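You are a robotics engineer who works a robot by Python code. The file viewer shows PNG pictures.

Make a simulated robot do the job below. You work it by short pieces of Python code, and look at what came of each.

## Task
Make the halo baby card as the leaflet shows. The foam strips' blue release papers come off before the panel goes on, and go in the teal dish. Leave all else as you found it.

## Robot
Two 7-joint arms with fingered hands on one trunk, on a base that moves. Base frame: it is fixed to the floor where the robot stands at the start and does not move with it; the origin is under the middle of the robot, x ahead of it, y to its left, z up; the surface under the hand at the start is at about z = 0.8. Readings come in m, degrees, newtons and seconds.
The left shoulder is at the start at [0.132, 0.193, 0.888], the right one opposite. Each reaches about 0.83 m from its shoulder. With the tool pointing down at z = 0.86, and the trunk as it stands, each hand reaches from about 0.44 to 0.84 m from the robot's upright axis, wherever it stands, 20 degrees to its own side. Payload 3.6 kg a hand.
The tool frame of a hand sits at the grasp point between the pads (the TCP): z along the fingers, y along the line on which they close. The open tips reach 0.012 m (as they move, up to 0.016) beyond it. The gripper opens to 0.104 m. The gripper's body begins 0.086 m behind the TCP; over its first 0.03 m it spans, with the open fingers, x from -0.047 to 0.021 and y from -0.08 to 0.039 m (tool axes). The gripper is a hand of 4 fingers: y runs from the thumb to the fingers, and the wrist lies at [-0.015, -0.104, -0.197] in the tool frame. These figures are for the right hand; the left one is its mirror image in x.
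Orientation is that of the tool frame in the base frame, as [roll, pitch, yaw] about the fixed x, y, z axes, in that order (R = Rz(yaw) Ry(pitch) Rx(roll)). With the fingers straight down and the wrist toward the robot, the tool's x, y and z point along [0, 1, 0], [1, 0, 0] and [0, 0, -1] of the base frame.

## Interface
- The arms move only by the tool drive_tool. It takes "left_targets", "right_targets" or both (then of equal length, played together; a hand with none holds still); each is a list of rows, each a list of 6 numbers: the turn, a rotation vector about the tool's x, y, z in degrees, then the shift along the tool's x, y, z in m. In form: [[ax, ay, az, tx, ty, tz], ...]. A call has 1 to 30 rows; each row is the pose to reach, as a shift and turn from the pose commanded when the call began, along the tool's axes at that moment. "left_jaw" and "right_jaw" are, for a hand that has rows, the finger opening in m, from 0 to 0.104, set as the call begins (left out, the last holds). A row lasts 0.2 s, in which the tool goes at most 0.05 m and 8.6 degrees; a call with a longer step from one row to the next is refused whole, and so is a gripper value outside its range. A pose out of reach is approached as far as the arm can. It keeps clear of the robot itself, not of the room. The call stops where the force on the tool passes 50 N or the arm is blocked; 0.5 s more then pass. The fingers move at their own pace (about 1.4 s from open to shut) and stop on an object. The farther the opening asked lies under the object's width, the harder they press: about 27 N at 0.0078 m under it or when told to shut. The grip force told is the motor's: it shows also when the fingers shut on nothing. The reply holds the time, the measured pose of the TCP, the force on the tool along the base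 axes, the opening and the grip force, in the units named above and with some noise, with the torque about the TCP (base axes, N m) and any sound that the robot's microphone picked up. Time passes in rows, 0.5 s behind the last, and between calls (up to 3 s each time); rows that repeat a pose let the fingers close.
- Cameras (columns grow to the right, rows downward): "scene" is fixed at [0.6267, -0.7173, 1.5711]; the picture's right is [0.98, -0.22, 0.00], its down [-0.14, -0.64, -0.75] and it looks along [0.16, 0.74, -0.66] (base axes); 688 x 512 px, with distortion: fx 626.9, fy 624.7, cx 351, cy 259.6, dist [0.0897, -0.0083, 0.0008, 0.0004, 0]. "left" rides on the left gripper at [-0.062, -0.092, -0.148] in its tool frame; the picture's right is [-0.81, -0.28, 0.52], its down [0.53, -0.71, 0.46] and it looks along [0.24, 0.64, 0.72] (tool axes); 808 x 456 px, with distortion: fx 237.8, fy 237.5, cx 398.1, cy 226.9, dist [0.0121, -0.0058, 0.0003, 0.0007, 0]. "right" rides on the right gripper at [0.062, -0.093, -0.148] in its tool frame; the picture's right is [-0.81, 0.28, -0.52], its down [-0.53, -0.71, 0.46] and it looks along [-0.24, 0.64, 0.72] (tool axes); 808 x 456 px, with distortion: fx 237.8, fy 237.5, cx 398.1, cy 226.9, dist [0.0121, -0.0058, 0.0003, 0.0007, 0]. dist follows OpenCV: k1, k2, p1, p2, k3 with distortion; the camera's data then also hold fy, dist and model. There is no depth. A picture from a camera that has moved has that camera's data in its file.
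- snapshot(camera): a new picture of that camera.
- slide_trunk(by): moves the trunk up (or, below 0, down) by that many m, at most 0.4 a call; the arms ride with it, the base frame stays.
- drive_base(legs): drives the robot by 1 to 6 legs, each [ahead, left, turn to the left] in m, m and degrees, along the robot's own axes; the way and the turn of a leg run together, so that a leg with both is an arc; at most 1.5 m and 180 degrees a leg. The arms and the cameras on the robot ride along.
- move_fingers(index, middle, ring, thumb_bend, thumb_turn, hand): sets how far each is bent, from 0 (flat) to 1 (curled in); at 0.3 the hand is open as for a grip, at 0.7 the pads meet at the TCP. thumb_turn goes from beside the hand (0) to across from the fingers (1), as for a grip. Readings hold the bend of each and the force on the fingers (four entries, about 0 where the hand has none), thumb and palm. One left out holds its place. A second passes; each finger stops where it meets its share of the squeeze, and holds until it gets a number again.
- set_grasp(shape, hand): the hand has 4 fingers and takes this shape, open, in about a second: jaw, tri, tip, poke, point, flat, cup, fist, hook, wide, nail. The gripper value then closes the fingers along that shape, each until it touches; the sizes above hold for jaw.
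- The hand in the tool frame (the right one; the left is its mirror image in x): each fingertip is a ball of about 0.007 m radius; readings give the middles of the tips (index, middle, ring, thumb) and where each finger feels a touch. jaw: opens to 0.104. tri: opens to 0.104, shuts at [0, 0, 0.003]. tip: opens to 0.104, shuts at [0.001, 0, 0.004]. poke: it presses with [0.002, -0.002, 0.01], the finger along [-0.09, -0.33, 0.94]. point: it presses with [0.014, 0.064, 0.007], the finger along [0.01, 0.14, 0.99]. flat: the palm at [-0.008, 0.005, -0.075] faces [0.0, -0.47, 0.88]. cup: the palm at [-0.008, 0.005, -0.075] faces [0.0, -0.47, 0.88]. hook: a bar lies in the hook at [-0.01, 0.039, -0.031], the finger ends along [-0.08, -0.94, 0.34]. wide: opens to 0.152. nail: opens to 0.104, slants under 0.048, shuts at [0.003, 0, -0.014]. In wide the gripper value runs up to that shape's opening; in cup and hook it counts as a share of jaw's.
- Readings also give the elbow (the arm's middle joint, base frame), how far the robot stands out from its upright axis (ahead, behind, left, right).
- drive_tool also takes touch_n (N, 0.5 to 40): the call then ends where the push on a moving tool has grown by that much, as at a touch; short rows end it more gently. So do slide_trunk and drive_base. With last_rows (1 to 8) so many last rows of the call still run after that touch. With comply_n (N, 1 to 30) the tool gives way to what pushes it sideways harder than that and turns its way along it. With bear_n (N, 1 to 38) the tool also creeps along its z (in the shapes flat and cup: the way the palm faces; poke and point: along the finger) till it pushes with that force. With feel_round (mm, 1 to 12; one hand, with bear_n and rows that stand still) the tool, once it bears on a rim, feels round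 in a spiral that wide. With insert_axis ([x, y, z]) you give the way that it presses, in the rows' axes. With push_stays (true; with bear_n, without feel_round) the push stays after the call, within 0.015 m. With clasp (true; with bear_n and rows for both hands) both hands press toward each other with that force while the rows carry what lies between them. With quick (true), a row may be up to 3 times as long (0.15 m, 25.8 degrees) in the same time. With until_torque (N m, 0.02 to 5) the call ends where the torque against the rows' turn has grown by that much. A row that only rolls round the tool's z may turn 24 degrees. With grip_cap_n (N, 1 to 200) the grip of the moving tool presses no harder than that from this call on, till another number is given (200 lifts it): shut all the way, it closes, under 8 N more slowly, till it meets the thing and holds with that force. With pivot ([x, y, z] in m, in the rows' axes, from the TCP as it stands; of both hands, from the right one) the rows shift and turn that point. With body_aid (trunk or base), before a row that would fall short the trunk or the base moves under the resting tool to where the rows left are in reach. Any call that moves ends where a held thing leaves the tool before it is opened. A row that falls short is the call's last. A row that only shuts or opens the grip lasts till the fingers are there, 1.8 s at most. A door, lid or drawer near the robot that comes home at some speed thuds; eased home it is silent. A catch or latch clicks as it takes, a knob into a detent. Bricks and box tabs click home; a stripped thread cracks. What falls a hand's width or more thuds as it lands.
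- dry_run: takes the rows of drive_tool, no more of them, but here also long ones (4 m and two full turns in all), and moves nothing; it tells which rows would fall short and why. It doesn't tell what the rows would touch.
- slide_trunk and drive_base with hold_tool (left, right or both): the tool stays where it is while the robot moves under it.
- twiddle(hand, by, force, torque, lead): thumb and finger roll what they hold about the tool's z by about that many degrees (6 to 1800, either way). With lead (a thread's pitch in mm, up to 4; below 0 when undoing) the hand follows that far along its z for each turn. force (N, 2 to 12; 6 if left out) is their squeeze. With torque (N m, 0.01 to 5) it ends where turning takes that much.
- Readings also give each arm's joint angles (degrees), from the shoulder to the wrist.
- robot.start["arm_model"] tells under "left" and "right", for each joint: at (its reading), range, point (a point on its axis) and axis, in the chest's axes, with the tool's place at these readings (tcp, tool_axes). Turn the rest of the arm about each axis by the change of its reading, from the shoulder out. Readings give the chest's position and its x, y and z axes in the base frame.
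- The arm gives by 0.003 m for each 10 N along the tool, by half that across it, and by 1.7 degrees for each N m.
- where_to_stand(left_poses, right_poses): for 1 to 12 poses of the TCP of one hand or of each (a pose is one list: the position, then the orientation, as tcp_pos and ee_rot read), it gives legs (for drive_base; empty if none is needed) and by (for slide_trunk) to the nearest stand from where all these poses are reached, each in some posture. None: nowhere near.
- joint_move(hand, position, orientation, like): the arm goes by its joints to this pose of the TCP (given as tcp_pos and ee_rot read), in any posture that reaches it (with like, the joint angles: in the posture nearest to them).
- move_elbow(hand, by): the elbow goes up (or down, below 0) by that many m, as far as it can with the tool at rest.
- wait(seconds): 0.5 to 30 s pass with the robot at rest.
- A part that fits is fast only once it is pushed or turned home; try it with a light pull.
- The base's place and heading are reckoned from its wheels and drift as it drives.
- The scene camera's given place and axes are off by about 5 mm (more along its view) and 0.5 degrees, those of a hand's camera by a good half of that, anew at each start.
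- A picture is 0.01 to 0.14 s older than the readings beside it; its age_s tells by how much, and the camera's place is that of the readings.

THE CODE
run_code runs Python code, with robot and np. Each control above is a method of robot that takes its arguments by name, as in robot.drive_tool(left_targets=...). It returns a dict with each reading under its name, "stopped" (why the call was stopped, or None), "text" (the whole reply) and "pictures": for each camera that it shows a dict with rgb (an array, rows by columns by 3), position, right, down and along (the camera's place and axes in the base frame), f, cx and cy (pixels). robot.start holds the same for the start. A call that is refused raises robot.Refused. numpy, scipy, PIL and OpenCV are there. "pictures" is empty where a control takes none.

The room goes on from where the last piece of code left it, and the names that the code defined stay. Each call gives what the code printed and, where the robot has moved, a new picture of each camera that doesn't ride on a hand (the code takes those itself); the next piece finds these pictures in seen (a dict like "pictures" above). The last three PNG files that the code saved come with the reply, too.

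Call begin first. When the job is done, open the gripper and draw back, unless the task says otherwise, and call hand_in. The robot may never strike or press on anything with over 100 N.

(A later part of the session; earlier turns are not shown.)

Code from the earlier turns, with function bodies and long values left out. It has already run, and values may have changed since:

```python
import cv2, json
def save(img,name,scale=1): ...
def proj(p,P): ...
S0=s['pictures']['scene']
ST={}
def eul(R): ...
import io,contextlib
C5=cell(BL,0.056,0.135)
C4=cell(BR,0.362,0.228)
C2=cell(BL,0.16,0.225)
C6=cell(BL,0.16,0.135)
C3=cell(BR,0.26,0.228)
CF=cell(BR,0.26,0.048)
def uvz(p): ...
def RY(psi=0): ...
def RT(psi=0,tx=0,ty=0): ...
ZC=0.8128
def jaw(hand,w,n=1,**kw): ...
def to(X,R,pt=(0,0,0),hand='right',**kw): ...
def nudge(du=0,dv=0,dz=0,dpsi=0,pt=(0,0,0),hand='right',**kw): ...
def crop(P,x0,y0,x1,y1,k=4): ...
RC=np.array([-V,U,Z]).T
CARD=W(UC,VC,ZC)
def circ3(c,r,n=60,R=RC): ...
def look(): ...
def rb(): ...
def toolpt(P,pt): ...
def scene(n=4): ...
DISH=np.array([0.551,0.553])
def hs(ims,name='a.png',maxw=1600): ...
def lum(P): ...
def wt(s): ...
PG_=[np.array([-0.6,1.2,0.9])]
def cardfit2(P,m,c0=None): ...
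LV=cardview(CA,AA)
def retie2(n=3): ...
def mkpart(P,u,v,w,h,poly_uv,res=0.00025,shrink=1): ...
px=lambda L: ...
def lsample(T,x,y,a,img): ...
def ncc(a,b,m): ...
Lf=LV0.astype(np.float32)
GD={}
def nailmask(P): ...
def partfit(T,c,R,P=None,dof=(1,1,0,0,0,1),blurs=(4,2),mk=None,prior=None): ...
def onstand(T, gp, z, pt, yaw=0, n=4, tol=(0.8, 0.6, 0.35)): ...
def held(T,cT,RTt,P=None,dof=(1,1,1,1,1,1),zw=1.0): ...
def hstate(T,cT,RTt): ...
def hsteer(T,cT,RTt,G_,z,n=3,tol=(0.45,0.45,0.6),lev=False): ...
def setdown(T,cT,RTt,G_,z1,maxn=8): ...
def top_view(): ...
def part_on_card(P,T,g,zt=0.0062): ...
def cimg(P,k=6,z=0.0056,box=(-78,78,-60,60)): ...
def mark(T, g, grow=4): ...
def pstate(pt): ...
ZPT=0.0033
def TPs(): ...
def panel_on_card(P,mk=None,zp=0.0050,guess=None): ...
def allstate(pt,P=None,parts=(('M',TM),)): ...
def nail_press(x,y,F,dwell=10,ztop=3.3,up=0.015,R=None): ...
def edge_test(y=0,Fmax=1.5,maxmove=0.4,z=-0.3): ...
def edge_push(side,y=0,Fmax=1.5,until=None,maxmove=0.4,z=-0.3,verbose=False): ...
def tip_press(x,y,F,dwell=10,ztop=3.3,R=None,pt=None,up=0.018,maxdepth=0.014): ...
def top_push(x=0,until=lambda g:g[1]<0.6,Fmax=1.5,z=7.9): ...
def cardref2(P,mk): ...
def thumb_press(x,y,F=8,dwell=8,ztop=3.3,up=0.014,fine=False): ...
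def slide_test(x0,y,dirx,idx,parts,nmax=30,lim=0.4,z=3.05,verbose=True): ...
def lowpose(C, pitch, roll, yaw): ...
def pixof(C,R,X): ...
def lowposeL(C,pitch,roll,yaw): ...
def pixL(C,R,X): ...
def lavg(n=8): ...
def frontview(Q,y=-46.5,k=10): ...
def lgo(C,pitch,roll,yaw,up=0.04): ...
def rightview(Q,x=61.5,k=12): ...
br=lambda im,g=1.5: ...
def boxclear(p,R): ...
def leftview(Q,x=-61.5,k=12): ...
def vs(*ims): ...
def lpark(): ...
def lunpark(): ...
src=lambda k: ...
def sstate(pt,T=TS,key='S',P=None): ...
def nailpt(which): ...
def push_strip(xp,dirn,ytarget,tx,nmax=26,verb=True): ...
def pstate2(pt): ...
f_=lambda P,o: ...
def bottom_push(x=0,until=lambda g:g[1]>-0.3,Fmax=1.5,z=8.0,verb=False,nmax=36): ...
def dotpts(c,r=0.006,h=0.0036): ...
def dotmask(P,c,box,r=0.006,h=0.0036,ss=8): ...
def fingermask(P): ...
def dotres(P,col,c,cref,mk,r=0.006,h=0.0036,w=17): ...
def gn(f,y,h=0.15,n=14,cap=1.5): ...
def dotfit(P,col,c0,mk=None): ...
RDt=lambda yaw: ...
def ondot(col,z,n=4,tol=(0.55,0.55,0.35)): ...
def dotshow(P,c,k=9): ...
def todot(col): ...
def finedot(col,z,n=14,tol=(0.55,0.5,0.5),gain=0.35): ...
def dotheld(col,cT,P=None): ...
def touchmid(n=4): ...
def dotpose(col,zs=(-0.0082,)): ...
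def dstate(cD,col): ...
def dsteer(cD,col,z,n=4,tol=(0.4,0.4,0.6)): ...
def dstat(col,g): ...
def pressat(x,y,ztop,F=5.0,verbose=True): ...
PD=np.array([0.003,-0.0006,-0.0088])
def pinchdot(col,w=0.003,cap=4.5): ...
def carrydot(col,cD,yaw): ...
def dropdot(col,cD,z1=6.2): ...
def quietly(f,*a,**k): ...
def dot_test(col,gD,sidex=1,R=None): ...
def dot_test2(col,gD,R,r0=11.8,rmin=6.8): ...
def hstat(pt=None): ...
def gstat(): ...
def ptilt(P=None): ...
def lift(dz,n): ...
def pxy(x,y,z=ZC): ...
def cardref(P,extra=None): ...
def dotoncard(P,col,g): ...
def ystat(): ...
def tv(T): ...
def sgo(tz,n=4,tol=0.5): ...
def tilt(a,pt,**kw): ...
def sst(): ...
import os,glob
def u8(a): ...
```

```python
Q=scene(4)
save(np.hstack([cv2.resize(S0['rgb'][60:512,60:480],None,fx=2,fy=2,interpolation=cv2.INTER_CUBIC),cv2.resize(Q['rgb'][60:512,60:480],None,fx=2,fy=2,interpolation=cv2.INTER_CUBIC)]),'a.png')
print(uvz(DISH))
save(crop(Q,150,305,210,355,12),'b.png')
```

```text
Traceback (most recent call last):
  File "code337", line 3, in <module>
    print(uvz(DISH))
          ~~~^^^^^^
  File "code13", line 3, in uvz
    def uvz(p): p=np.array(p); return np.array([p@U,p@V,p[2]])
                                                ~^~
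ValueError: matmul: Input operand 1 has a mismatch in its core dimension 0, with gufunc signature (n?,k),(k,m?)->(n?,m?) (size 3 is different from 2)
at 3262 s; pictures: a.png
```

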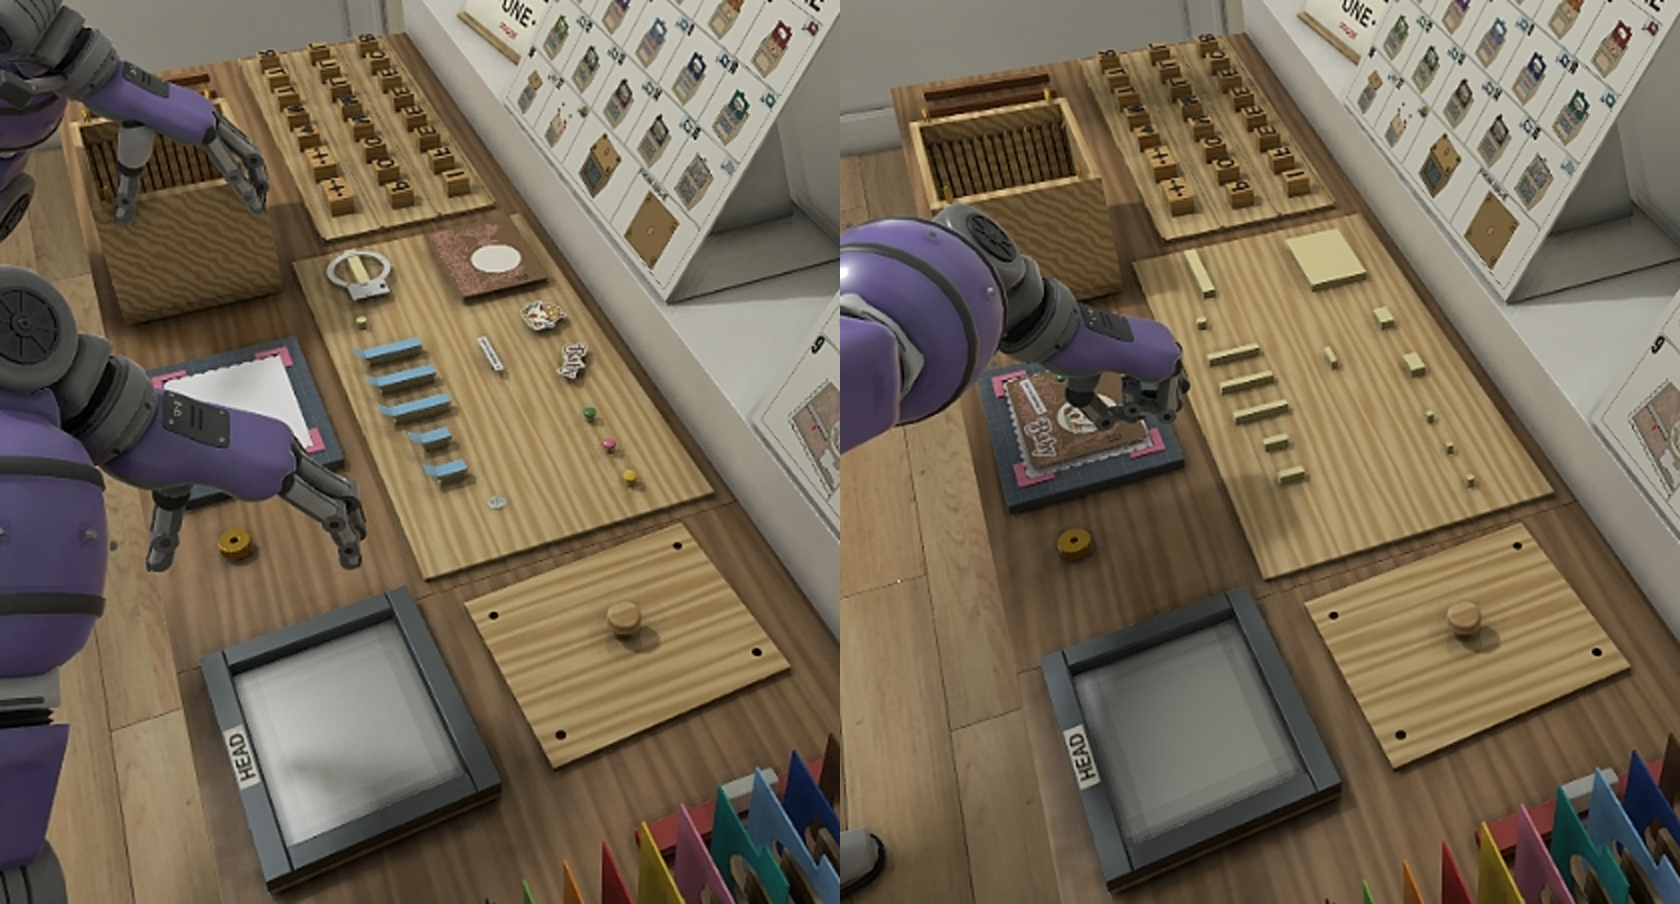

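```python
jaw('right',0.017,8,grip_cap_n=4); wt(0.5); rb(); t=np.array(ST['right_fingertips']); print(t)
gY=np.array([-29.9,23.35]); dirY=(GD['yellow']-gY)/np.linalg.norm(GD['yellow']-gY); yawY=np.degrees(np.arctan2(dirY[0],-dirY[1])); print(dirY,yawY)
RYD=RT(yawY+PG_[0][2],-3.0,0); mid=gY+dirY*3.3
def yst(show=True):
    P=look(); cp,Rp,s=cardref(P,circ3(pxy(*gY,ZC+ZPT),0.010,12)); f=lambda pt:(Rp.T@(toolpt(P,pt)-cp)*1000); L=f(PD)
    c,sc,vis=dotfit(P,'yellow',cp+Rp@np.array([gY[0]/1000,gY[1]/1000,ZPT])); dd=(Rp.T@(c-cp)*1000)[:2]; t=ST['right_fingertips']; ff=ST['right_finger forces']
    print('  mid',L.round(1),'ix',f(t[0]).round(1),'th',f(t[3]).round(1),s,'pan',(uvz(cp-CARD)*1000).round(1),eul(RC.T@Rp)[2].round(1),'dot',dd.round(1),sc,vis,'F',ST['right_mean force'],ff[0],ff[4],'w',ST['right_grip_width']); return L,dd,sc,P
to(pxy(*mid,0.838),RYD,PD); rb(); to(pxy(*mid,ZC+0.014),RYD,PD,step=0.006,hold=3); L,dd,sc,P=yst()
for tz in (12,9,7,7):
    d=(np.array([*mid,tz])-L)/1000
    if (np.abs(d).max()<0.0005 and tz<8) or max(ST['right_finger forces'])>0.8 or ST['right_mean force'][2]>0.9: break
    k=0.9 if np.abs(d).max()>0.002 else 0.5; nudge(du=d[1]*k,dv=-d[0]*k,dz=d[2]*k,step=0.003,hold=3); L,dd,sc,P=yst()
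hs([crop(P,340,210,450,330,7)])
```

```text
[[ 0.0028  0.016  -0.0133]
 [-0.008  -0.0048 -0.0465]
 [-0.0252 -0.0071 -0.0548]
 [ 0.0025 -0.016  -0.0151]]
[-0.1448 -0.9895] -8.325508352542867
  mid [-29.9  20.3  13.5] ix [-27.2  36.4  18.8] th [-31.8   4.7  19. ] 0.431 pan [-0.8  1.1  0.1] 2.2 dot [-29.8  22.8] 0.923 0.82 F [-0.16, 0.2, 0.19] 0.0 0.1 w 0.0163
  mid [-30.1  20.3  12.6] ix [-27.5  36.5  17.9] th [-32.    4.7  18.1] 0.454 pan [0.5 1.3 1.2] 2.1 dot [-29.7  22.7] 0.93 0.81 F [0.28, 0.06, 0.14] 0.1 0.0 w 0.0163
  mid [-29.8  19.   10.1] ix [-27.1  35.1  15.4] th [-31.6   3.4  15.6] 0.63 pan [0.2 1.3 1.7] 2.0 dot [-30.1  23.4] 0.952 0.98 F [0.28, 0.2, -0.03] 0.0 0.0 w 0.0163
  mid [-30.8  19.5   7.6] ix [-28.2  35.6  12.9] th [-32.6   3.9  13.1] 0.597 pan [-0.2 -0.5  0.7] 1.9 dot [-30.1  23.5] 0.929 0.99 F [0.05, 0.26, 0.01] 0.0 0.0 w 0.0163
  mid [-29.8  20.5   7. ] ix [-27.2  36.7  12.4] th [-31.6   4.9  12.5] 0.561 pan [-0.2  0.8  1.3] 2.0 dot [-30.2  23.5] 0.926 0.97 F [-0.05, -0.3, -0.16] 0.0 0.1 w 0.0163
at 3271 s; pictures: scene, a.png
```

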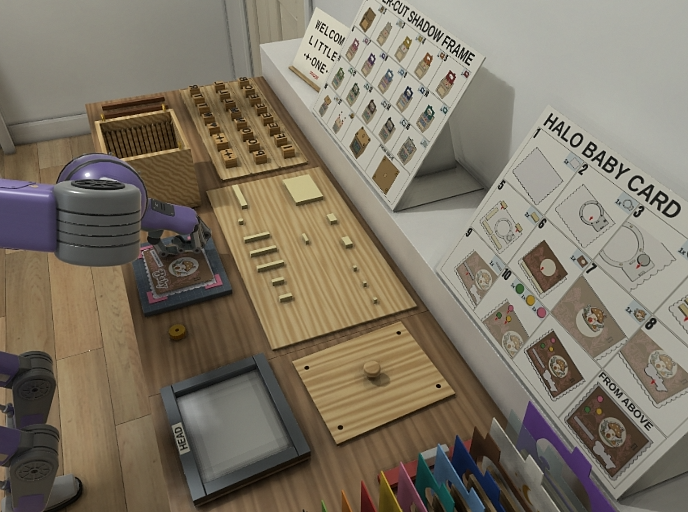

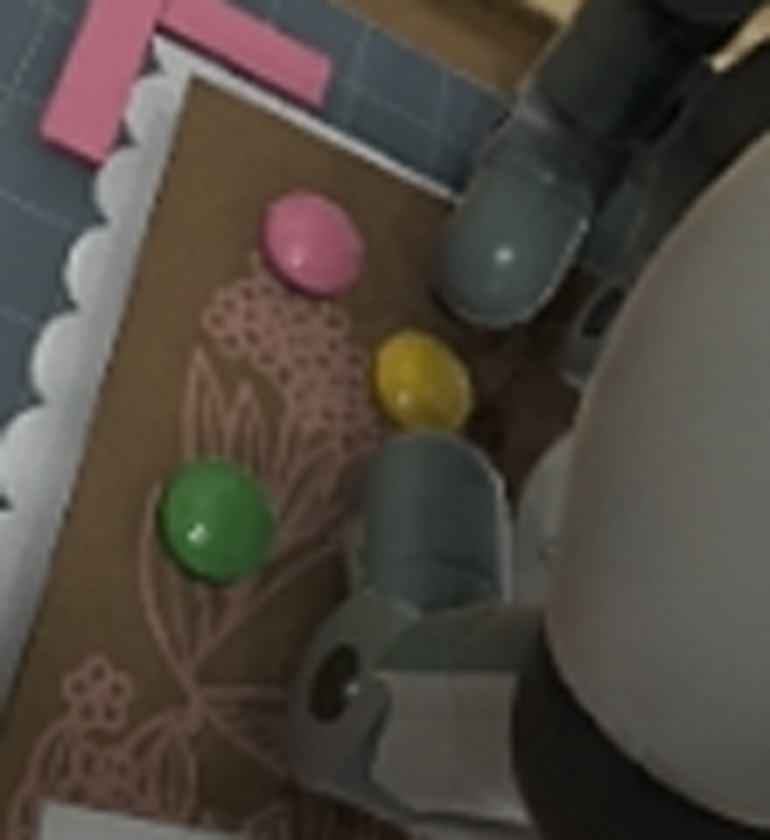

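```python
ff=lambda:(ST['right_finger forces'][0],ST['right_finger forces'][4])
def thpt(): return np.array(ST['right_fingertips'][3])+[0,0,0.007]
for i in range(30):
    fi,ft=ff(); Fz=ST['right_mean force'][2]
    if Fz>10 and fi<1.6: break
    if fi>1.2: tilt(-0.5,thpt())
    else: nudge(dz=-0.0005,hold=3)
    print(i,ST['right_mean force'],ff(),ST['right_grip_width'])
L,dd,sc,P=yst(); cp,Rp,s=cardref(P); print([(Rp.T@(toolpt(P,t)-cp)*1000).round(1) if t else None for t in (ST['right_touch'] or [])],eul(RY(yawY+2).T@P['tcp'][1]))
hs([crop(P,340,210,450,330,7)])
```

```text
0 [0.25, -0.04, 0.04] (0.0, 0.1) 0.0163
1 [-0.13, -0.31, 0.16] (0.0, 0.3) 0.0163
2 [0.28, -0.1, 1.12] (0.0, 1.5) 0.0164
3 [-0.27, 0.27, 1.0] (0.3, 0.7) 0.0174
4 [-0.37, -0.19, 2.76] (0.0, 2.9) 0.0173
5 [-0.34, -0.38, 4.27] (0.0, 4.3) 0.0173
6 [-0.3, -1.28, 4.5] (0.1, 4.8) 0.0174
7 [-0.07, -0.67, 6.72] (0.0, 6.9) 0.0171
8 [-0.12, -0.66, 6.77] (0.1, 7.2) 0.0179
9 [0.02, -1.52, 8.69] (0.1, 8.6) 0.018
10 [-0.16, -1.56, 8.53] (0.1, 8.6) 0.018
11 [-1.16, -1.68, 9.34] (0.0, 8.9) 0.0174
12 [-0.75, -1.95, 8.95] (0.0, 8.7) 0.0174
13 [-0.48, -1.71, 10.68] (1.8, 8.7) 0.018
14 [-0.2, -0.93, 9.16] (2.0, 7.6) 0.0179
15 [-1.59, -1.3, 9.3] (1.7, 7.7) 0.017
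16 [-1.08, -0.61, 8.86] (0.5, 8.5) 0.0178
17 [-1.09, -0.93, 8.74] (0.5, 8.4) 0.0176
18 [-2.06, -0.69, 10.09] (1.3, 9.3) 0.0181
  mid [-29.6  20.1   4.3] ix [-27.3  35.9  10.9] th [-31.5   3.4  12.1] 0.613 pan [0.1 0.8 0.6] 1.9 dot [-30.2  23.6] 0.941 1.0 F [-2.06, -0.69, 10.09] 1.3 9.3 w 0.0181
[array([-31.6,  32. ,   3.5]), None, None, array([-28.1,   2.4,   3.2])] [-4.1924  0.1118 -0.107 ]
at 3288 s; pictures: scene, a.png
```

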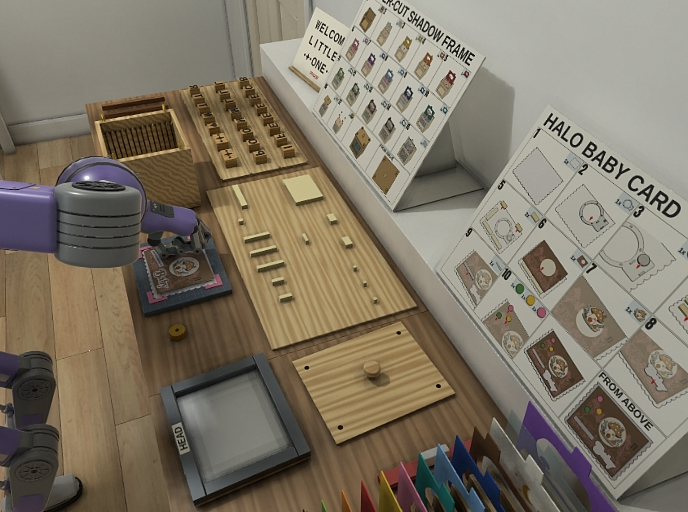

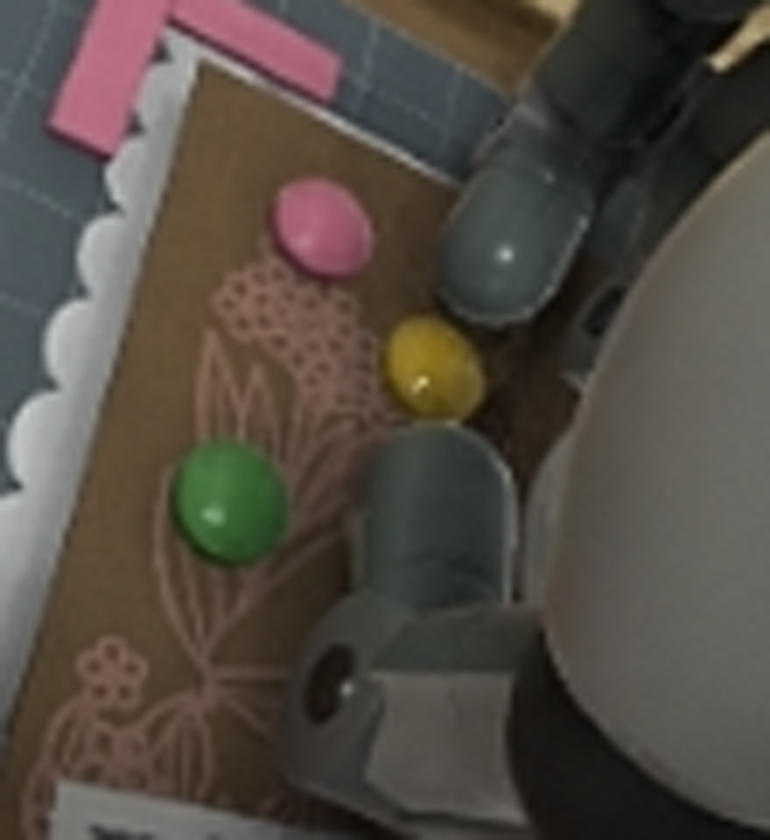

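```python
def touches(P):
    cp,Rp,s=cardref(P); return [(Rp.T@(toolpt(P,t)-cp)*1000).round(1).tolist() if t else None for t in (ST['right_touch'] or [])]
r=jaw('right',0.007,8,grip_cap_n=5); print(r['stopped'],ST.get('sound')); L,dd,sc,P=yst(); print(touches(P),ST['right_grip_force'] if 'right_grip_force' in ST else [k for k in ST if 'grip' in k]); im1=crop(P,340,210,450,330,6)
wt(1.5); L,dd,sc,P=yst(); print(touches(P))
hs([im1,crop(P,340,210,450,330,6)])
```

```text
None None
  mid [-29.3  22.7   3.4] ix [-27.2  34.1   9.1] th [-31.6  10.6  11. ] 0.601 pan [-0.1  0.8  1.2] 2.0 dot [-30.2  23.3] 0.866 0.53 F [0.64, 0.09, 8.75] 8.1 5.6 w 0.0097
[[-29.9, 29.5, 4.0], None, None, [-29.0, 14.2, 3.6]] 5.2
  mid [-29.3  22.7   3.4] ix [-27.2  34.1   9.1] th [-31.6  10.6  11. ] 0.595 pan [-0.3  0.9  1.2] 2.0 dot [-30.2  23.2] 0.866 0.52 F [1.34, -0.12, 8.03] 8.0 5.9 w 0.0097
[[-30.4, 29.5, 4.5], None, None, [-29.7, 13.1, 3.5]]
at 3292 s; pictures: scene, a.png
```

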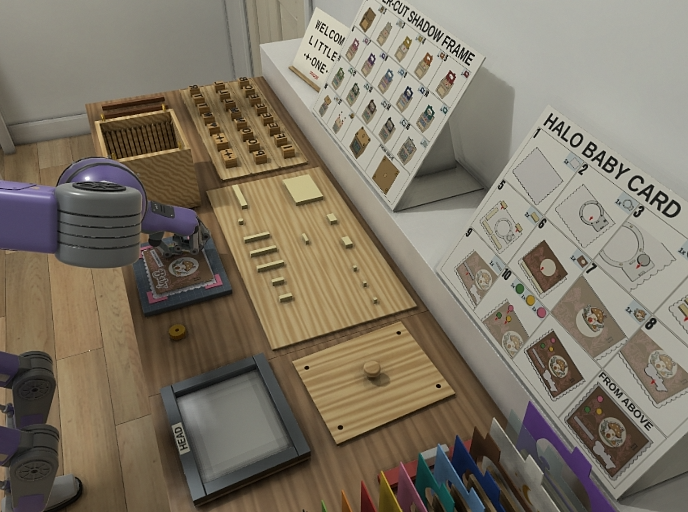

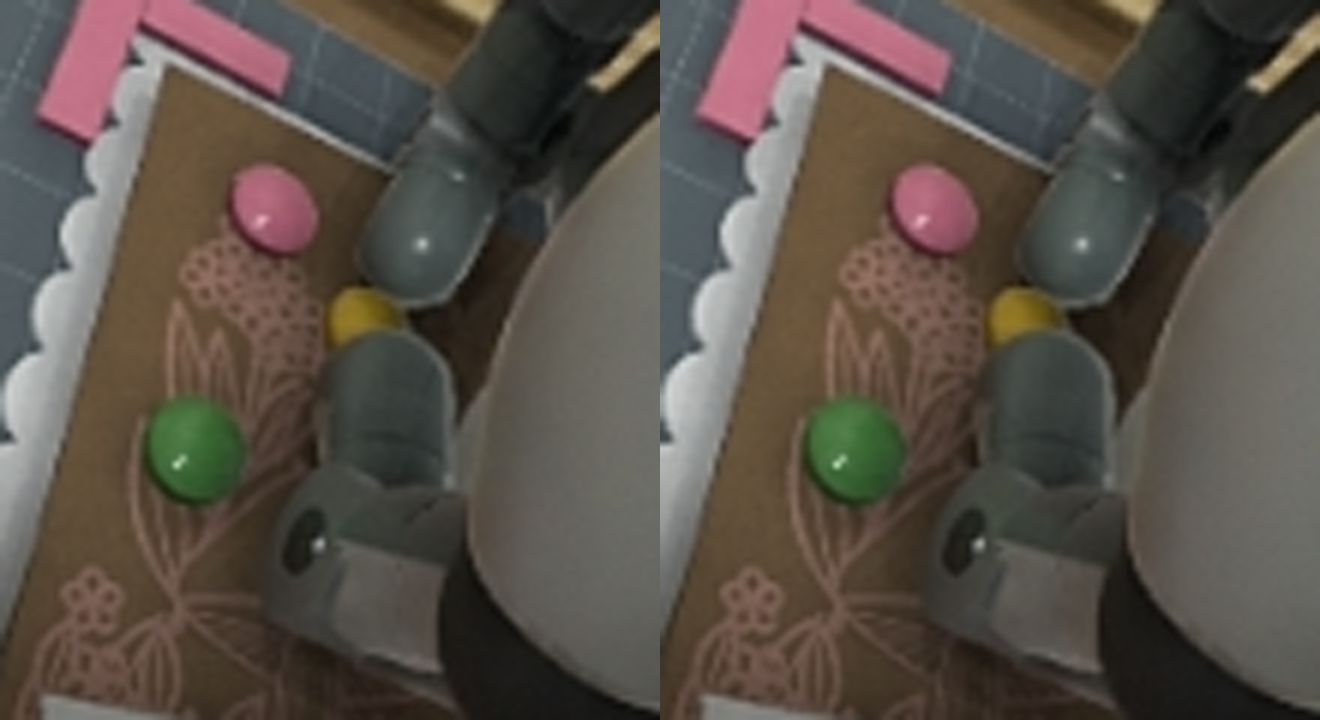

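```python
ims=[]
for cap in (7,9):
    r=jaw('right',0.002,6,grip_cap_n=cap); print(cap,r['stopped'],ST.get('sound'),ST['right_grip_force']); L,dd,sc,P=yst(); print(touches(P)); ims.append(crop(P,370,235,430,295,10))
    if ST['right_grip_width']<0.008 or r['stopped']: break
hs(ims)
```

```text
7 None None 7.8
  mid [-29.1  22.9   3.7] ix [-28.9  33.3   9.9] th [-31.4  10.8  11.2] 0.584 pan [-0.3  0.9  1.3] 2.0 dot [-30.  23.] 0.875 0.49 F [1.47, -0.23, 8.61] 8.4 8.9 w 0.0087
[[-29.5, 28.8, 2.9], None, None, [-29.2, 13.3, 2.7]]
9 None None 9.9
  mid [-29.2  22.8   3.6] ix [-27.8  33.8   9.7] th [-31.5  10.6  11.1] 0.588 pan [-0.4  0.9  1.2] 2.0 dot [-30.1  23.2] 0.872 0.54 F [0.81, -0.11, 8.52] 11.2 10.3 w 0.0087
[[-29.7, 30.1, 4.0], None, None, [-30.0, 14.6, 3.1]]
at 3295 s; pictures: scene, a.png
```

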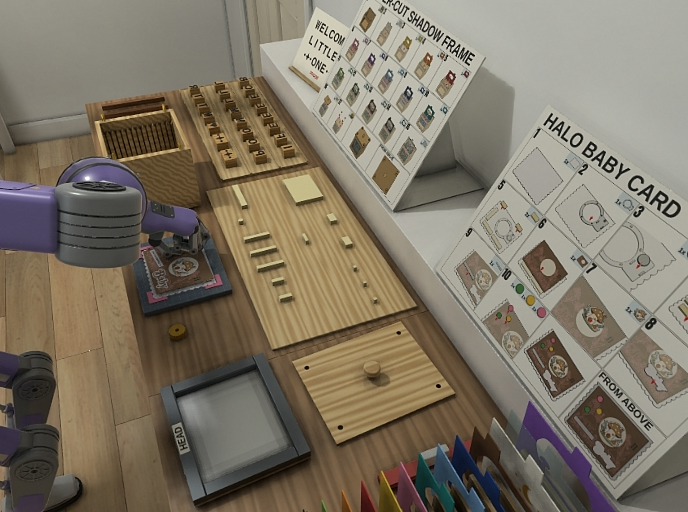

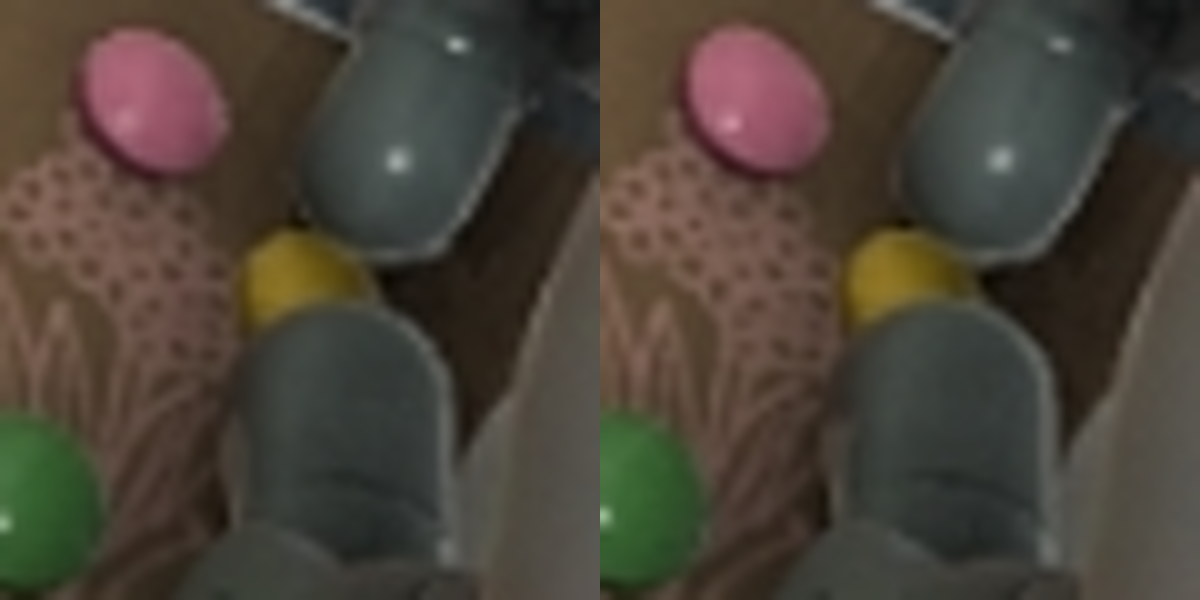

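```python
def pan2(P):
    # panel on card, with the knuckle masked as well
    m=nailmask(P); cv2.fillPoly(m,[np.array([[378,300],[420,290],[430,345],[385,335]],np.int32)],1); return m
_nm=nailmask
def nailmask(P):
    m=_nm(P); t=np.array(ST['right_fingertips']); X=toolpt(P,t[3]+[0.004,-0.020,-0.008]); q=proj(P,X)[0]; cv2.circle(m,(int(q[0]),int(q[1])),int(0.0165*237/np.linalg.norm(X-P['position'])),1,-1); return m
L,dd,sc,P=yst(); m=nailmask(P); im=P['rgb'].copy(); im[m>0]//=2; save(cv2.resize(im[190:370,310:490],None,fx=5,fy=5),'b.png')
g0=panel_on_card(P)[0].copy(); print(g0); d0=dd.copy()
for i in range(6):
    nudge(du=dirY[1]*0.0004,dv=-dirY[0]*0.0004,hold=3); L,dd,sc,P=yst(); o=panel_on_card(P); print('     ',o[:3])
    if np.abs(o[0]-g0)[:2].max()>0.6 or np.abs(dd-d0).max()>0.8: break
```

```text
mid [-29.3  22.7   3.6] ix [-27.8  33.8   9.7] th [-31.5  10.6  11.1] 0.567 pan [-0.4  0.9  1.2] 2.0 dot [-30.1  23.1] 0.873 0.53 F [0.81, -0.11, 8.52] 11.2 10.3 w 0.0087
[-0.49  0.14  2.14]
  mid [-29.3  22.6   3.4] ix [-27.8  33.7   9.5] th [-31.5  10.5  10.9] 0.578 pan [-0.3  1.   1.2] 2.0 dot [-30.2  23.2] 0.86 0.55 F [1.18, 0.06, 9.9] 12.5 11.4 w 0.0096
      (array([-0.44,  0.15,  2.16]), 0.568, 181)
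  mid [-29.4  22.4   3.4] ix [-28.   33.5   9.5] th [-30.3  11.1   9.9] 0.58 pan [-1.3  0.8  0.4] 1.9 dot [-30.2  23.2] 0.826 0.57 F [2.34, 0.03, 10.08] 13.7 10.3 w 0.0094
      (array([-0.49,  0.09,  2.18]), 0.569, 172)
  mid [-29.5  22.4   3.5] ix [-28.   33.4   9.6] th [-30.3  11.1  10. ] 0.583 pan [-1.3  0.8  0.4] 2.0 dot [-30.2  23.3] 0.826 0.57 F [2.75, -0.43, 9.85] 13.7 10.3 w 0.0094
      (array([-0.51,  0.05,  2.2 ]), 0.576, 172)
  mid [-29.5  22.3   3.5] ix [-28.   33.3   9.6] th [-30.4  11.   10. ] 0.579 pan [-1.5  0.9  0.2] 2.0 dot [-30.2  23.2] 0.827 0.57 F [3.46, -0.24, 9.96] 14.1 10.0 w 0.0094
      (array([-0.52, -0.01,  2.18]), 0.571, 175)
!! stopped: None err 0.0069 0.4
  mid [-29.5  22.1   3.4] ix [-28.1  33.1   9.6] th [-30.4  10.8   9.9] 0.581 pan [0.2 0.8 1.3] 2.1 dot [-30.1  23.4] 0.813 0.59 F [4.6, -0.41, 9.65] 15.3 9.0 w 0.0098
      (array([-0.55, -0.17,  2.21]), 0.578, 179)
  mid [-29.5  22.    3.3] ix [-28.   33.1   9.5] th [-30.4  10.8   9.8] 0.596 pan [-0.1  0.8  1.4] 2.1 dot [-30.1  23.5] 0.807 0.6 F [4.6, -0.25, 9.95] 15.6 9.0 w 0.0098
      (array([-0.64, -0.43,  2.25]), 0.584, 182)
at 3300 s; pictures: scene, b.png
```

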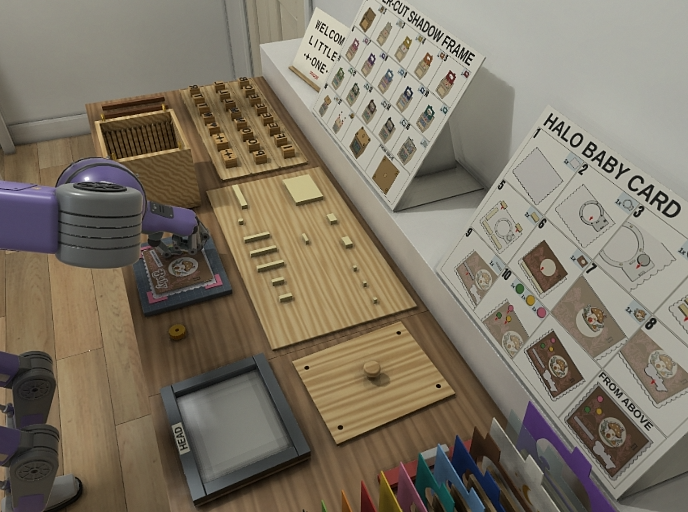

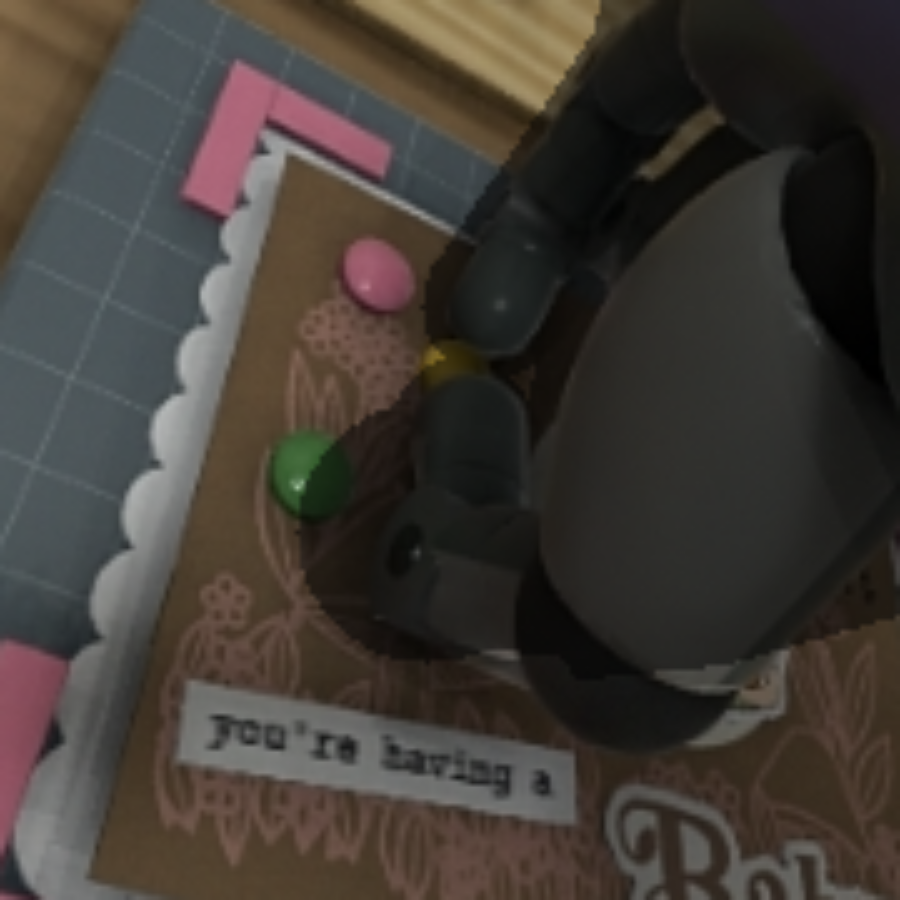

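```python
def nailmask(P):
    m=_nm(P); t=np.array(ST['right_fingertips']); X=toolpt(P,t[3]+[0.002,-0.021,-0.008]); q=proj(P,X)[0]; cv2.circle(m,(int(q[0]),int(q[1])),int(0.0135*237/np.linalg.norm(X-P['position'])),1,-1)
    cv2.fillPoly(m,[np.array([[408,300],[410,324],[422,337],[438,344],[455,341],[466,330],[470,300]],np.int32)],1); return m
def nud(**k):
    k.setdefault('hold',3); k['soft']=True
    b=io.StringIO()
    with contextlib.redirect_stdout(b): r=nudge(**k)
    if r['stopped']: print('STOP',r['stopped'])
    return r
nud(du=0.0012); L,dd,sc,P=yst()
for i in range(12):
    if ST['right_mean force'][2]>19: break
    nud(dz=-0.0006); print(ST['right_mean force'],ff(),ST['right_grip_width'])
L,dd,sc,P=yst(); print(touches(P)); o=panel_on_card(P); print(o[:3]); g0=o[0].copy(); d0=dd.copy()
for i in range(14):
    nud(du=dirY[1]*0.0005,dv=-dirY[0]*0.0005); L,dd,sc,P=yst(); o=panel_on_card(P); print('     ',o[:3],ST.get('sound'))
    if np.abs(o[0]-g0)[:2].max()>0.6 or np.abs(dd-d0).max()>0.9: break
hs([crop(P,340,210,450,330,7)])
```

```text
mid [-29.5  22.1   3.6] ix [-28.1  33.1   9.7] th [-30.4  10.8  10.1] 0.955 pan [-0.2  0.8  1.4] 2.1 dot [-30.2  23.5] 0.812 0.59 F [3.52, 0.17, 7.66] 13.6 8.6 w 0.0097
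[1.59, 0.14, 10.26] (13.6, 10.9) 0.0098
[1.15, -0.4, 11.8] (14.7, 12.8) 0.0101
[1.07, -0.36, 11.74] (14.7, 12.9) 0.0101
[1.04, -0.07, 12.4] (14.6, 12.8) 0.0101
[-0.87, -0.42, 14.15] (15.1, 15.9) 0.0103
[-0.55, -0.39, 14.22] (15.3, 16.0) 0.0103
[0.52, -1.2, 16.43] (17.6, 17.4) 0.0105
[-0.01, -0.95, 16.21] (17.6, 17.4) 0.0105
[0.0, -1.57, 18.47] (17.9, 19.1) 0.0109
[-0.32, -1.8, 20.56] (19.7, 20.9) 0.011
  mid [-29.5  22.2   2.7] ix [-28.   33.    9.7] th [-30.3  11.9  10.7] 0.942 pan [-1.7  0.8  1.1] 2.2 dot [-29.9  23.4] 0.923 0.45 F [-0.32, -1.8, 20.56] 19.7 20.9 w 0.011
[[-30.3, 30.8, 3.5], None, None, [-28.8, 13.0, 5.0]]
(array([-0.8 , -0.75,  2.37]), 0.897, 185)
  mid [-29.5  22.2   2.6] ix [-28.   33.    9.7] th [-30.3  11.9  10.7] 0.942 pan [-1.6  0.8  1.1] 2.3 dot [-29.9  23.4] 0.922 0.45 F [0.01, -1.78, 20.41] 19.8 20.8 w 0.011
      (array([-0.86, -0.74,  2.38]), 0.9, 186) None
  mid [-29.5  22.1   2.6] ix [-28.   32.9   9.7] th [-30.2  11.8  10.7] 0.944 pan [-1.6  0.8  1. ] 2.3 dot [-29.9  23.1] 0.908 0.45 F [0.12, -0.37, 20.37] 19.9 20.5 w 0.011
      (array([-0.88, -0.69,  2.38]), 0.906, 185) None
  mid [-29.5  22.    2.6] ix [-28.   32.8   9.7] th [-30.3  11.7  10.7] 0.942 pan [-1.9  0.7  1.1] 2.3 dot [-29.9  23.1] 0.9 0.44 F [1.64, 0.27, 18.34] 19.1 18.0 w 0.0111
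      (array([-0.9 , -0.75,  2.4 ]), 0.905, 185) None
  mid [-29.5  22.    2.7] ix [-28.   32.7   9.8] th [-30.4  11.7  10.7] 0.944 pan [-1.6  1.8  1.8] 2.2 dot [-29.9  23.1] 0.911 0.44 F [1.79, -2.02, 18.28] 19.7 17.8 w 0.0111
      (array([-0.95, -0.78,  2.44]), 0.905, 180) None
  mid [-29.6  21.9   2.7] ix [-27.7  33.1   9.7] th [-30.4  11.6  10.7] 0.945 pan [-1.2  1.9  1.4] 2.2 dot [-29.8  23.2] 0.909 0.47 F [3.73, -1.88, 18.22] 20.4 16.4 w 0.0111
      (array([-0.99, -0.81,  2.49]), 0.904, 183) None
  mid [-29.6  21.9   2.7] ix [-27.7  33.    9.7] th [-30.4  11.5  10.7] 0.94 pan [-1.3  2.   1.4] 2.2 dot [-29.7  23.2] 0.89 0.46 F [4.0, -0.25, 17.49] 20.5 15.6 w 0.0112
      (array([-1.05, -0.9 ,  2.5 ]), 0.909, 187) None
  mid [-29.6  21.8   2.4] ix [-27.6  33.    9.4] th [-30.4  11.5  10.4] 0.939 pan [-1.1  1.3  0.1] 2.3 dot [-29.9  23.2] 0.898 0.48 F [4.14, -0.14, 19.66] 22.1 17.5 w 0.0112
      (array([-1.04, -0.97,  2.48]), 0.902, 183) None
  mid [-29.6  21.8   2.4] ix [-27.6  33.    9.4] th [-30.4  11.5  10.4] 0.939 pan [-1.1  1.3  0.2] 2.3 dot [-29.9  23.2] 0.893 0.47 F [4.13, -0.34, 19.39] 22.0 17.6 w 0.0112
      (array([-1.07, -1.01,  2.51]), 0.901, 183) None
  mid [-29.8  21.3   2.6] ix [-27.9  32.5   9.7] th [-30.6  11.   10.6] 0.941 pan [-2.3  0.9 -0.2] 2.4 dot [-29.9  23.4] 0.868 0.48 F [5.63, 1.22, 19.01] 21.4 16.7 w 0.0112
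      (array([-1.07, -1.14,  2.54]), 0.914, 177) None
  mid [-29.8  21.2   2.7] ix [-27.9  32.3   9.7] th [-30.1  10.3  10.5] 0.947 pan [-2.5  0.9 -0.2] 2.4 dot [-30.2  23.6] 0.789 0.59 F [6.96, 2.16, 17.0] 20.8 14.5 w 0.0112
      (array([-1.08, -1.3 ,  2.54]), 0.927, 177) None
  mid [-29.9  21.1   2.7] ix [-28.   32.3   9.8] th [-30.2  10.3  10.6] 0.945 pan [-1.9  0.6 -0.2] 2.4 dot [-30.1  23.6] 0.786 0.58 F [6.33, -0.03, 17.12] 21.3 14.6 w 0.0112
      (array([-1.09, -1.42,  2.55]), 0.927, 177) None
at 3320 s; pictures: scene, a.png
```

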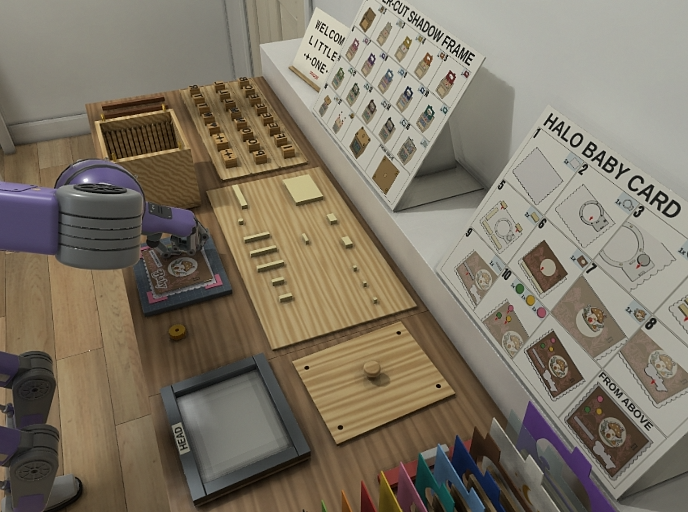

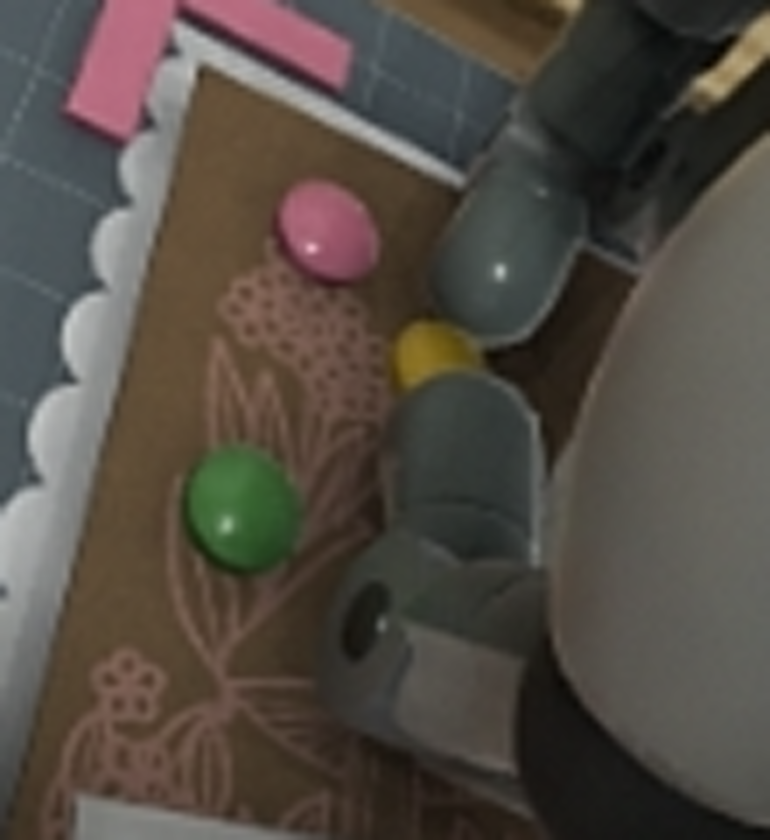

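```python
def relax(Fz,n=20):
    for i in range(n):
        F=uvz(ST['right_mean force'])
        if abs(F[0])<1.0 and abs(F[1])<1.0 and abs(F[2]-Fz)<1.2: break
        nud(du=float(np.clip(F[0]*0.00025,-0.0008,0.0008)),dv=float(np.clip(F[1]*0.0002,-0.0006,0.0006)),dz=float(np.clip((F[2]-Fz)*0.0003,-0.0008,0.0008))); print('   ',uvz(ST['right_mean force']).round(1),ff(),ST['right_grip_width'])
relax(5); L,dd,sc,P=yst(); print(touches(P),panel_on_card(P)[:3],eul(RY(yawY+2).T@P['tcp'][1]))
hs([crop(P,340,210,450,330,7)])
```

```text
[ 4.6 -0.7 17.1] (20.5, 15.5) 0.0112
    [ 4.3  0.1 16. ] (19.1, 13.7) 0.0111
    [ 1.7 -1.5 16.5] (18.3, 15.3) 0.0115
    [ 1.7  0.9 14.1] (16.4, 14.2) 0.0114
    [ 1.1 -0.5 12.3] (15.1, 13.2) 0.0109
    [ 0.8 -0.2 12.4] (14.7, 13.1) 0.0107
    [-0.3  0.4 10.4] (12.7, 12.6) 0.0102
    [-0.2 -0.   8.7] (11.2, 11.1) 0.0099
    [ 0.7 -0.1  8. ] (11.4, 9.7) 0.0098
    [1.9 0.1 6.4] (10.4, 7.7) 0.0094
    [0.7 0.9 6.2] (9.7, 8.8) 0.0093
  mid [-29.4  22.5   3.4] ix [-27.4  33.4   9.2] th [-29.8  11.3  11.2] 0.948 pan [-1.4  1.8  1.8] 2.5 dot [-30.   23.7] 0.818 0.58 F [0.49, 0.97, 6.15] 9.7 8.8 w 0.0093
[[-29.6, 29.1, 3.6], None, None, [-29.6, 16.4, 4.9]] (array([-0.97, -1.76,  2.57]), 0.917, 178) [-4.558   0.1746  0.1067]
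at 3330 s; pictures: scene, a.png
```

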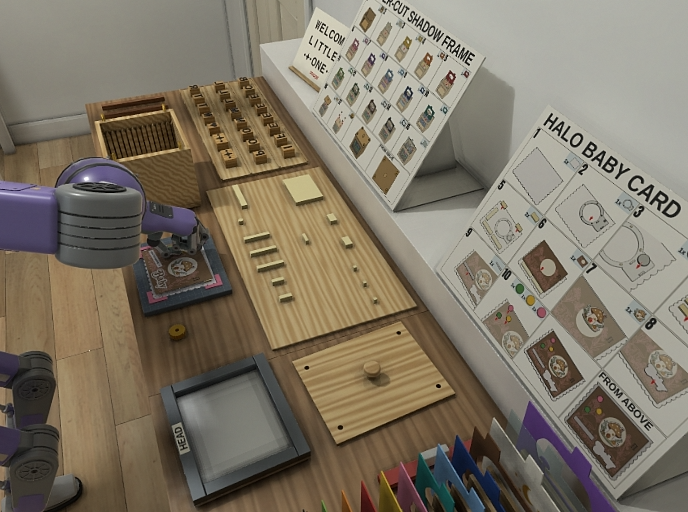

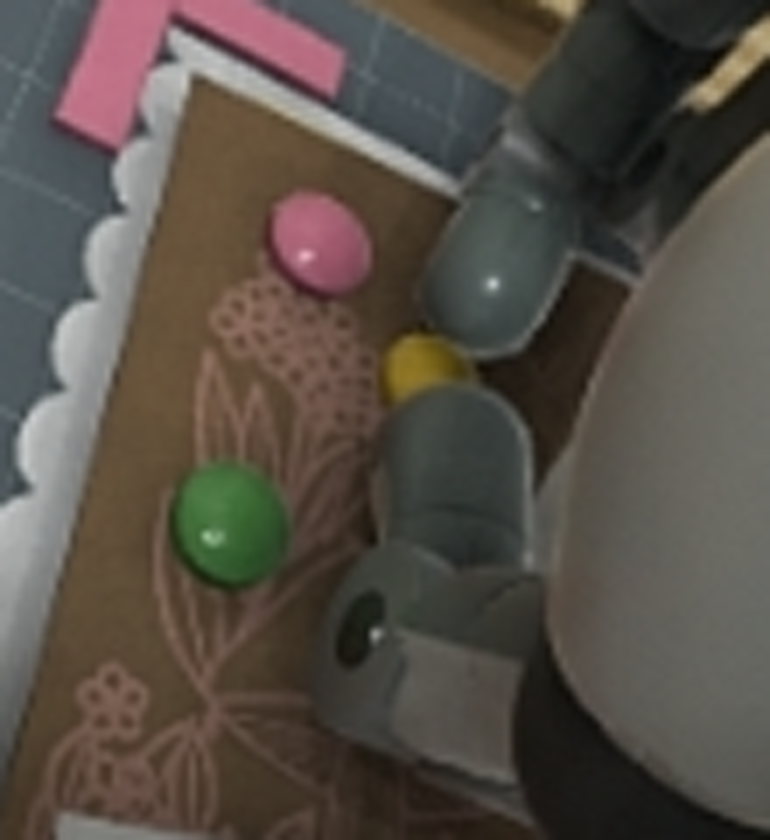

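```python
P=look(); cp,Rp,s=cardref(P); pD=P['tcp'][1].T@(cp+Rp@np.array([gY[0]/1000,gY[1]/1000,0.004])-P['tcpb']); print(pD, [k for k in ST if 'torq' in k])
g0=panel_on_card(P)[0].copy()
for i in range(5):
    nud(dpsi=-2,pt=pD,astep=1.0); L,dd,sc,P=yst(); o=panel_on_card(P); print('     ',o[:3],ST.get('sound'),[ST[k] for k in ST if 'torq' in k and 'right' in k])
    if o[0][2]<-0.5 or ST['right_grip_width']<0.007: break
hs([crop(P,340,210,450,330,7)])
```

```text
[ 0.0037  0.0002 -0.0093] ['left_torque', 'right_torque']
  mid [-29.7  22.4   3.8] ix [-27.4  33.3   9.6] th [-30.4  11.2  11.5] 0.95 pan [-1.5  1.1  0.7] 2.5 dot [-30.   23.7] 0.833 0.57 F [-0.16, 0.09, 6.42] 10.2 9.9 w 0.0094
      (array([-0.99, -1.75,  2.59]), 0.93, 174) None [[0.02, 0.02, 0.0]]
  mid [-29.8  22.4   3.7] ix [-27.   33.2   9.4] th [-31.   11.3  11.4] 0.94 pan [-1.2  2.4  0.7] 2.4 dot [-29.8  23.2] 0.833 0.53 F [1.68, -0.16, 7.12] 12.5 8.3 w 0.0094
      (array([-1.01, -1.8 ,  2.61]), 0.909, 170) None [[0.05, 0.01, 0.03]]
  mid [-29.5  22.8   4. ] ix [-27.6  33.1   9.9] th [-31.4  10.6  10.9] 0.951 pan [-1.8  1.7  1. ] 2.4 dot [-30.   23.1] 0.779 0.56 F [0.24, -0.9, 9.04] 14.7 9.0 w 0.0081
      (array([-1.08, -1.79,  2.64]), 0.909, 167) None [[0.04, -0.02, 0.02]]
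  mid [-29.5  22.6   4.6] ix [-27.4  32.9  10.5] th [-31.8  10.6  11.6] 0.939 pan [-1.2  1.1  1.5] 2.1 dot [-29.9  23.4] 0.762 0.58 F [1.59, 1.22, 6.87] 13.3 6.5 w 0.0077
      (array([-1.1 , -2.08,  2.44]), 0.907, 161) None [[0.01, -0.02, 0.04]]
  mid [-29.5  22.7   4.3] ix [-27.   32.9  10.2] th [-32.2  10.7  11.3] 0.929 pan [-2.3  1.4  0.1] 2.1 dot [-29.9  23.1] 0.755 0.56 F [1.29, -0.13, 6.05] 14.0 6.5 w 0.0076
      (array([-1.07, -2.18,  2.35]), 0.886, 161) None [[0.04, 0.0, 0.06]]
at 3335 s; pictures: scene, a.png
```

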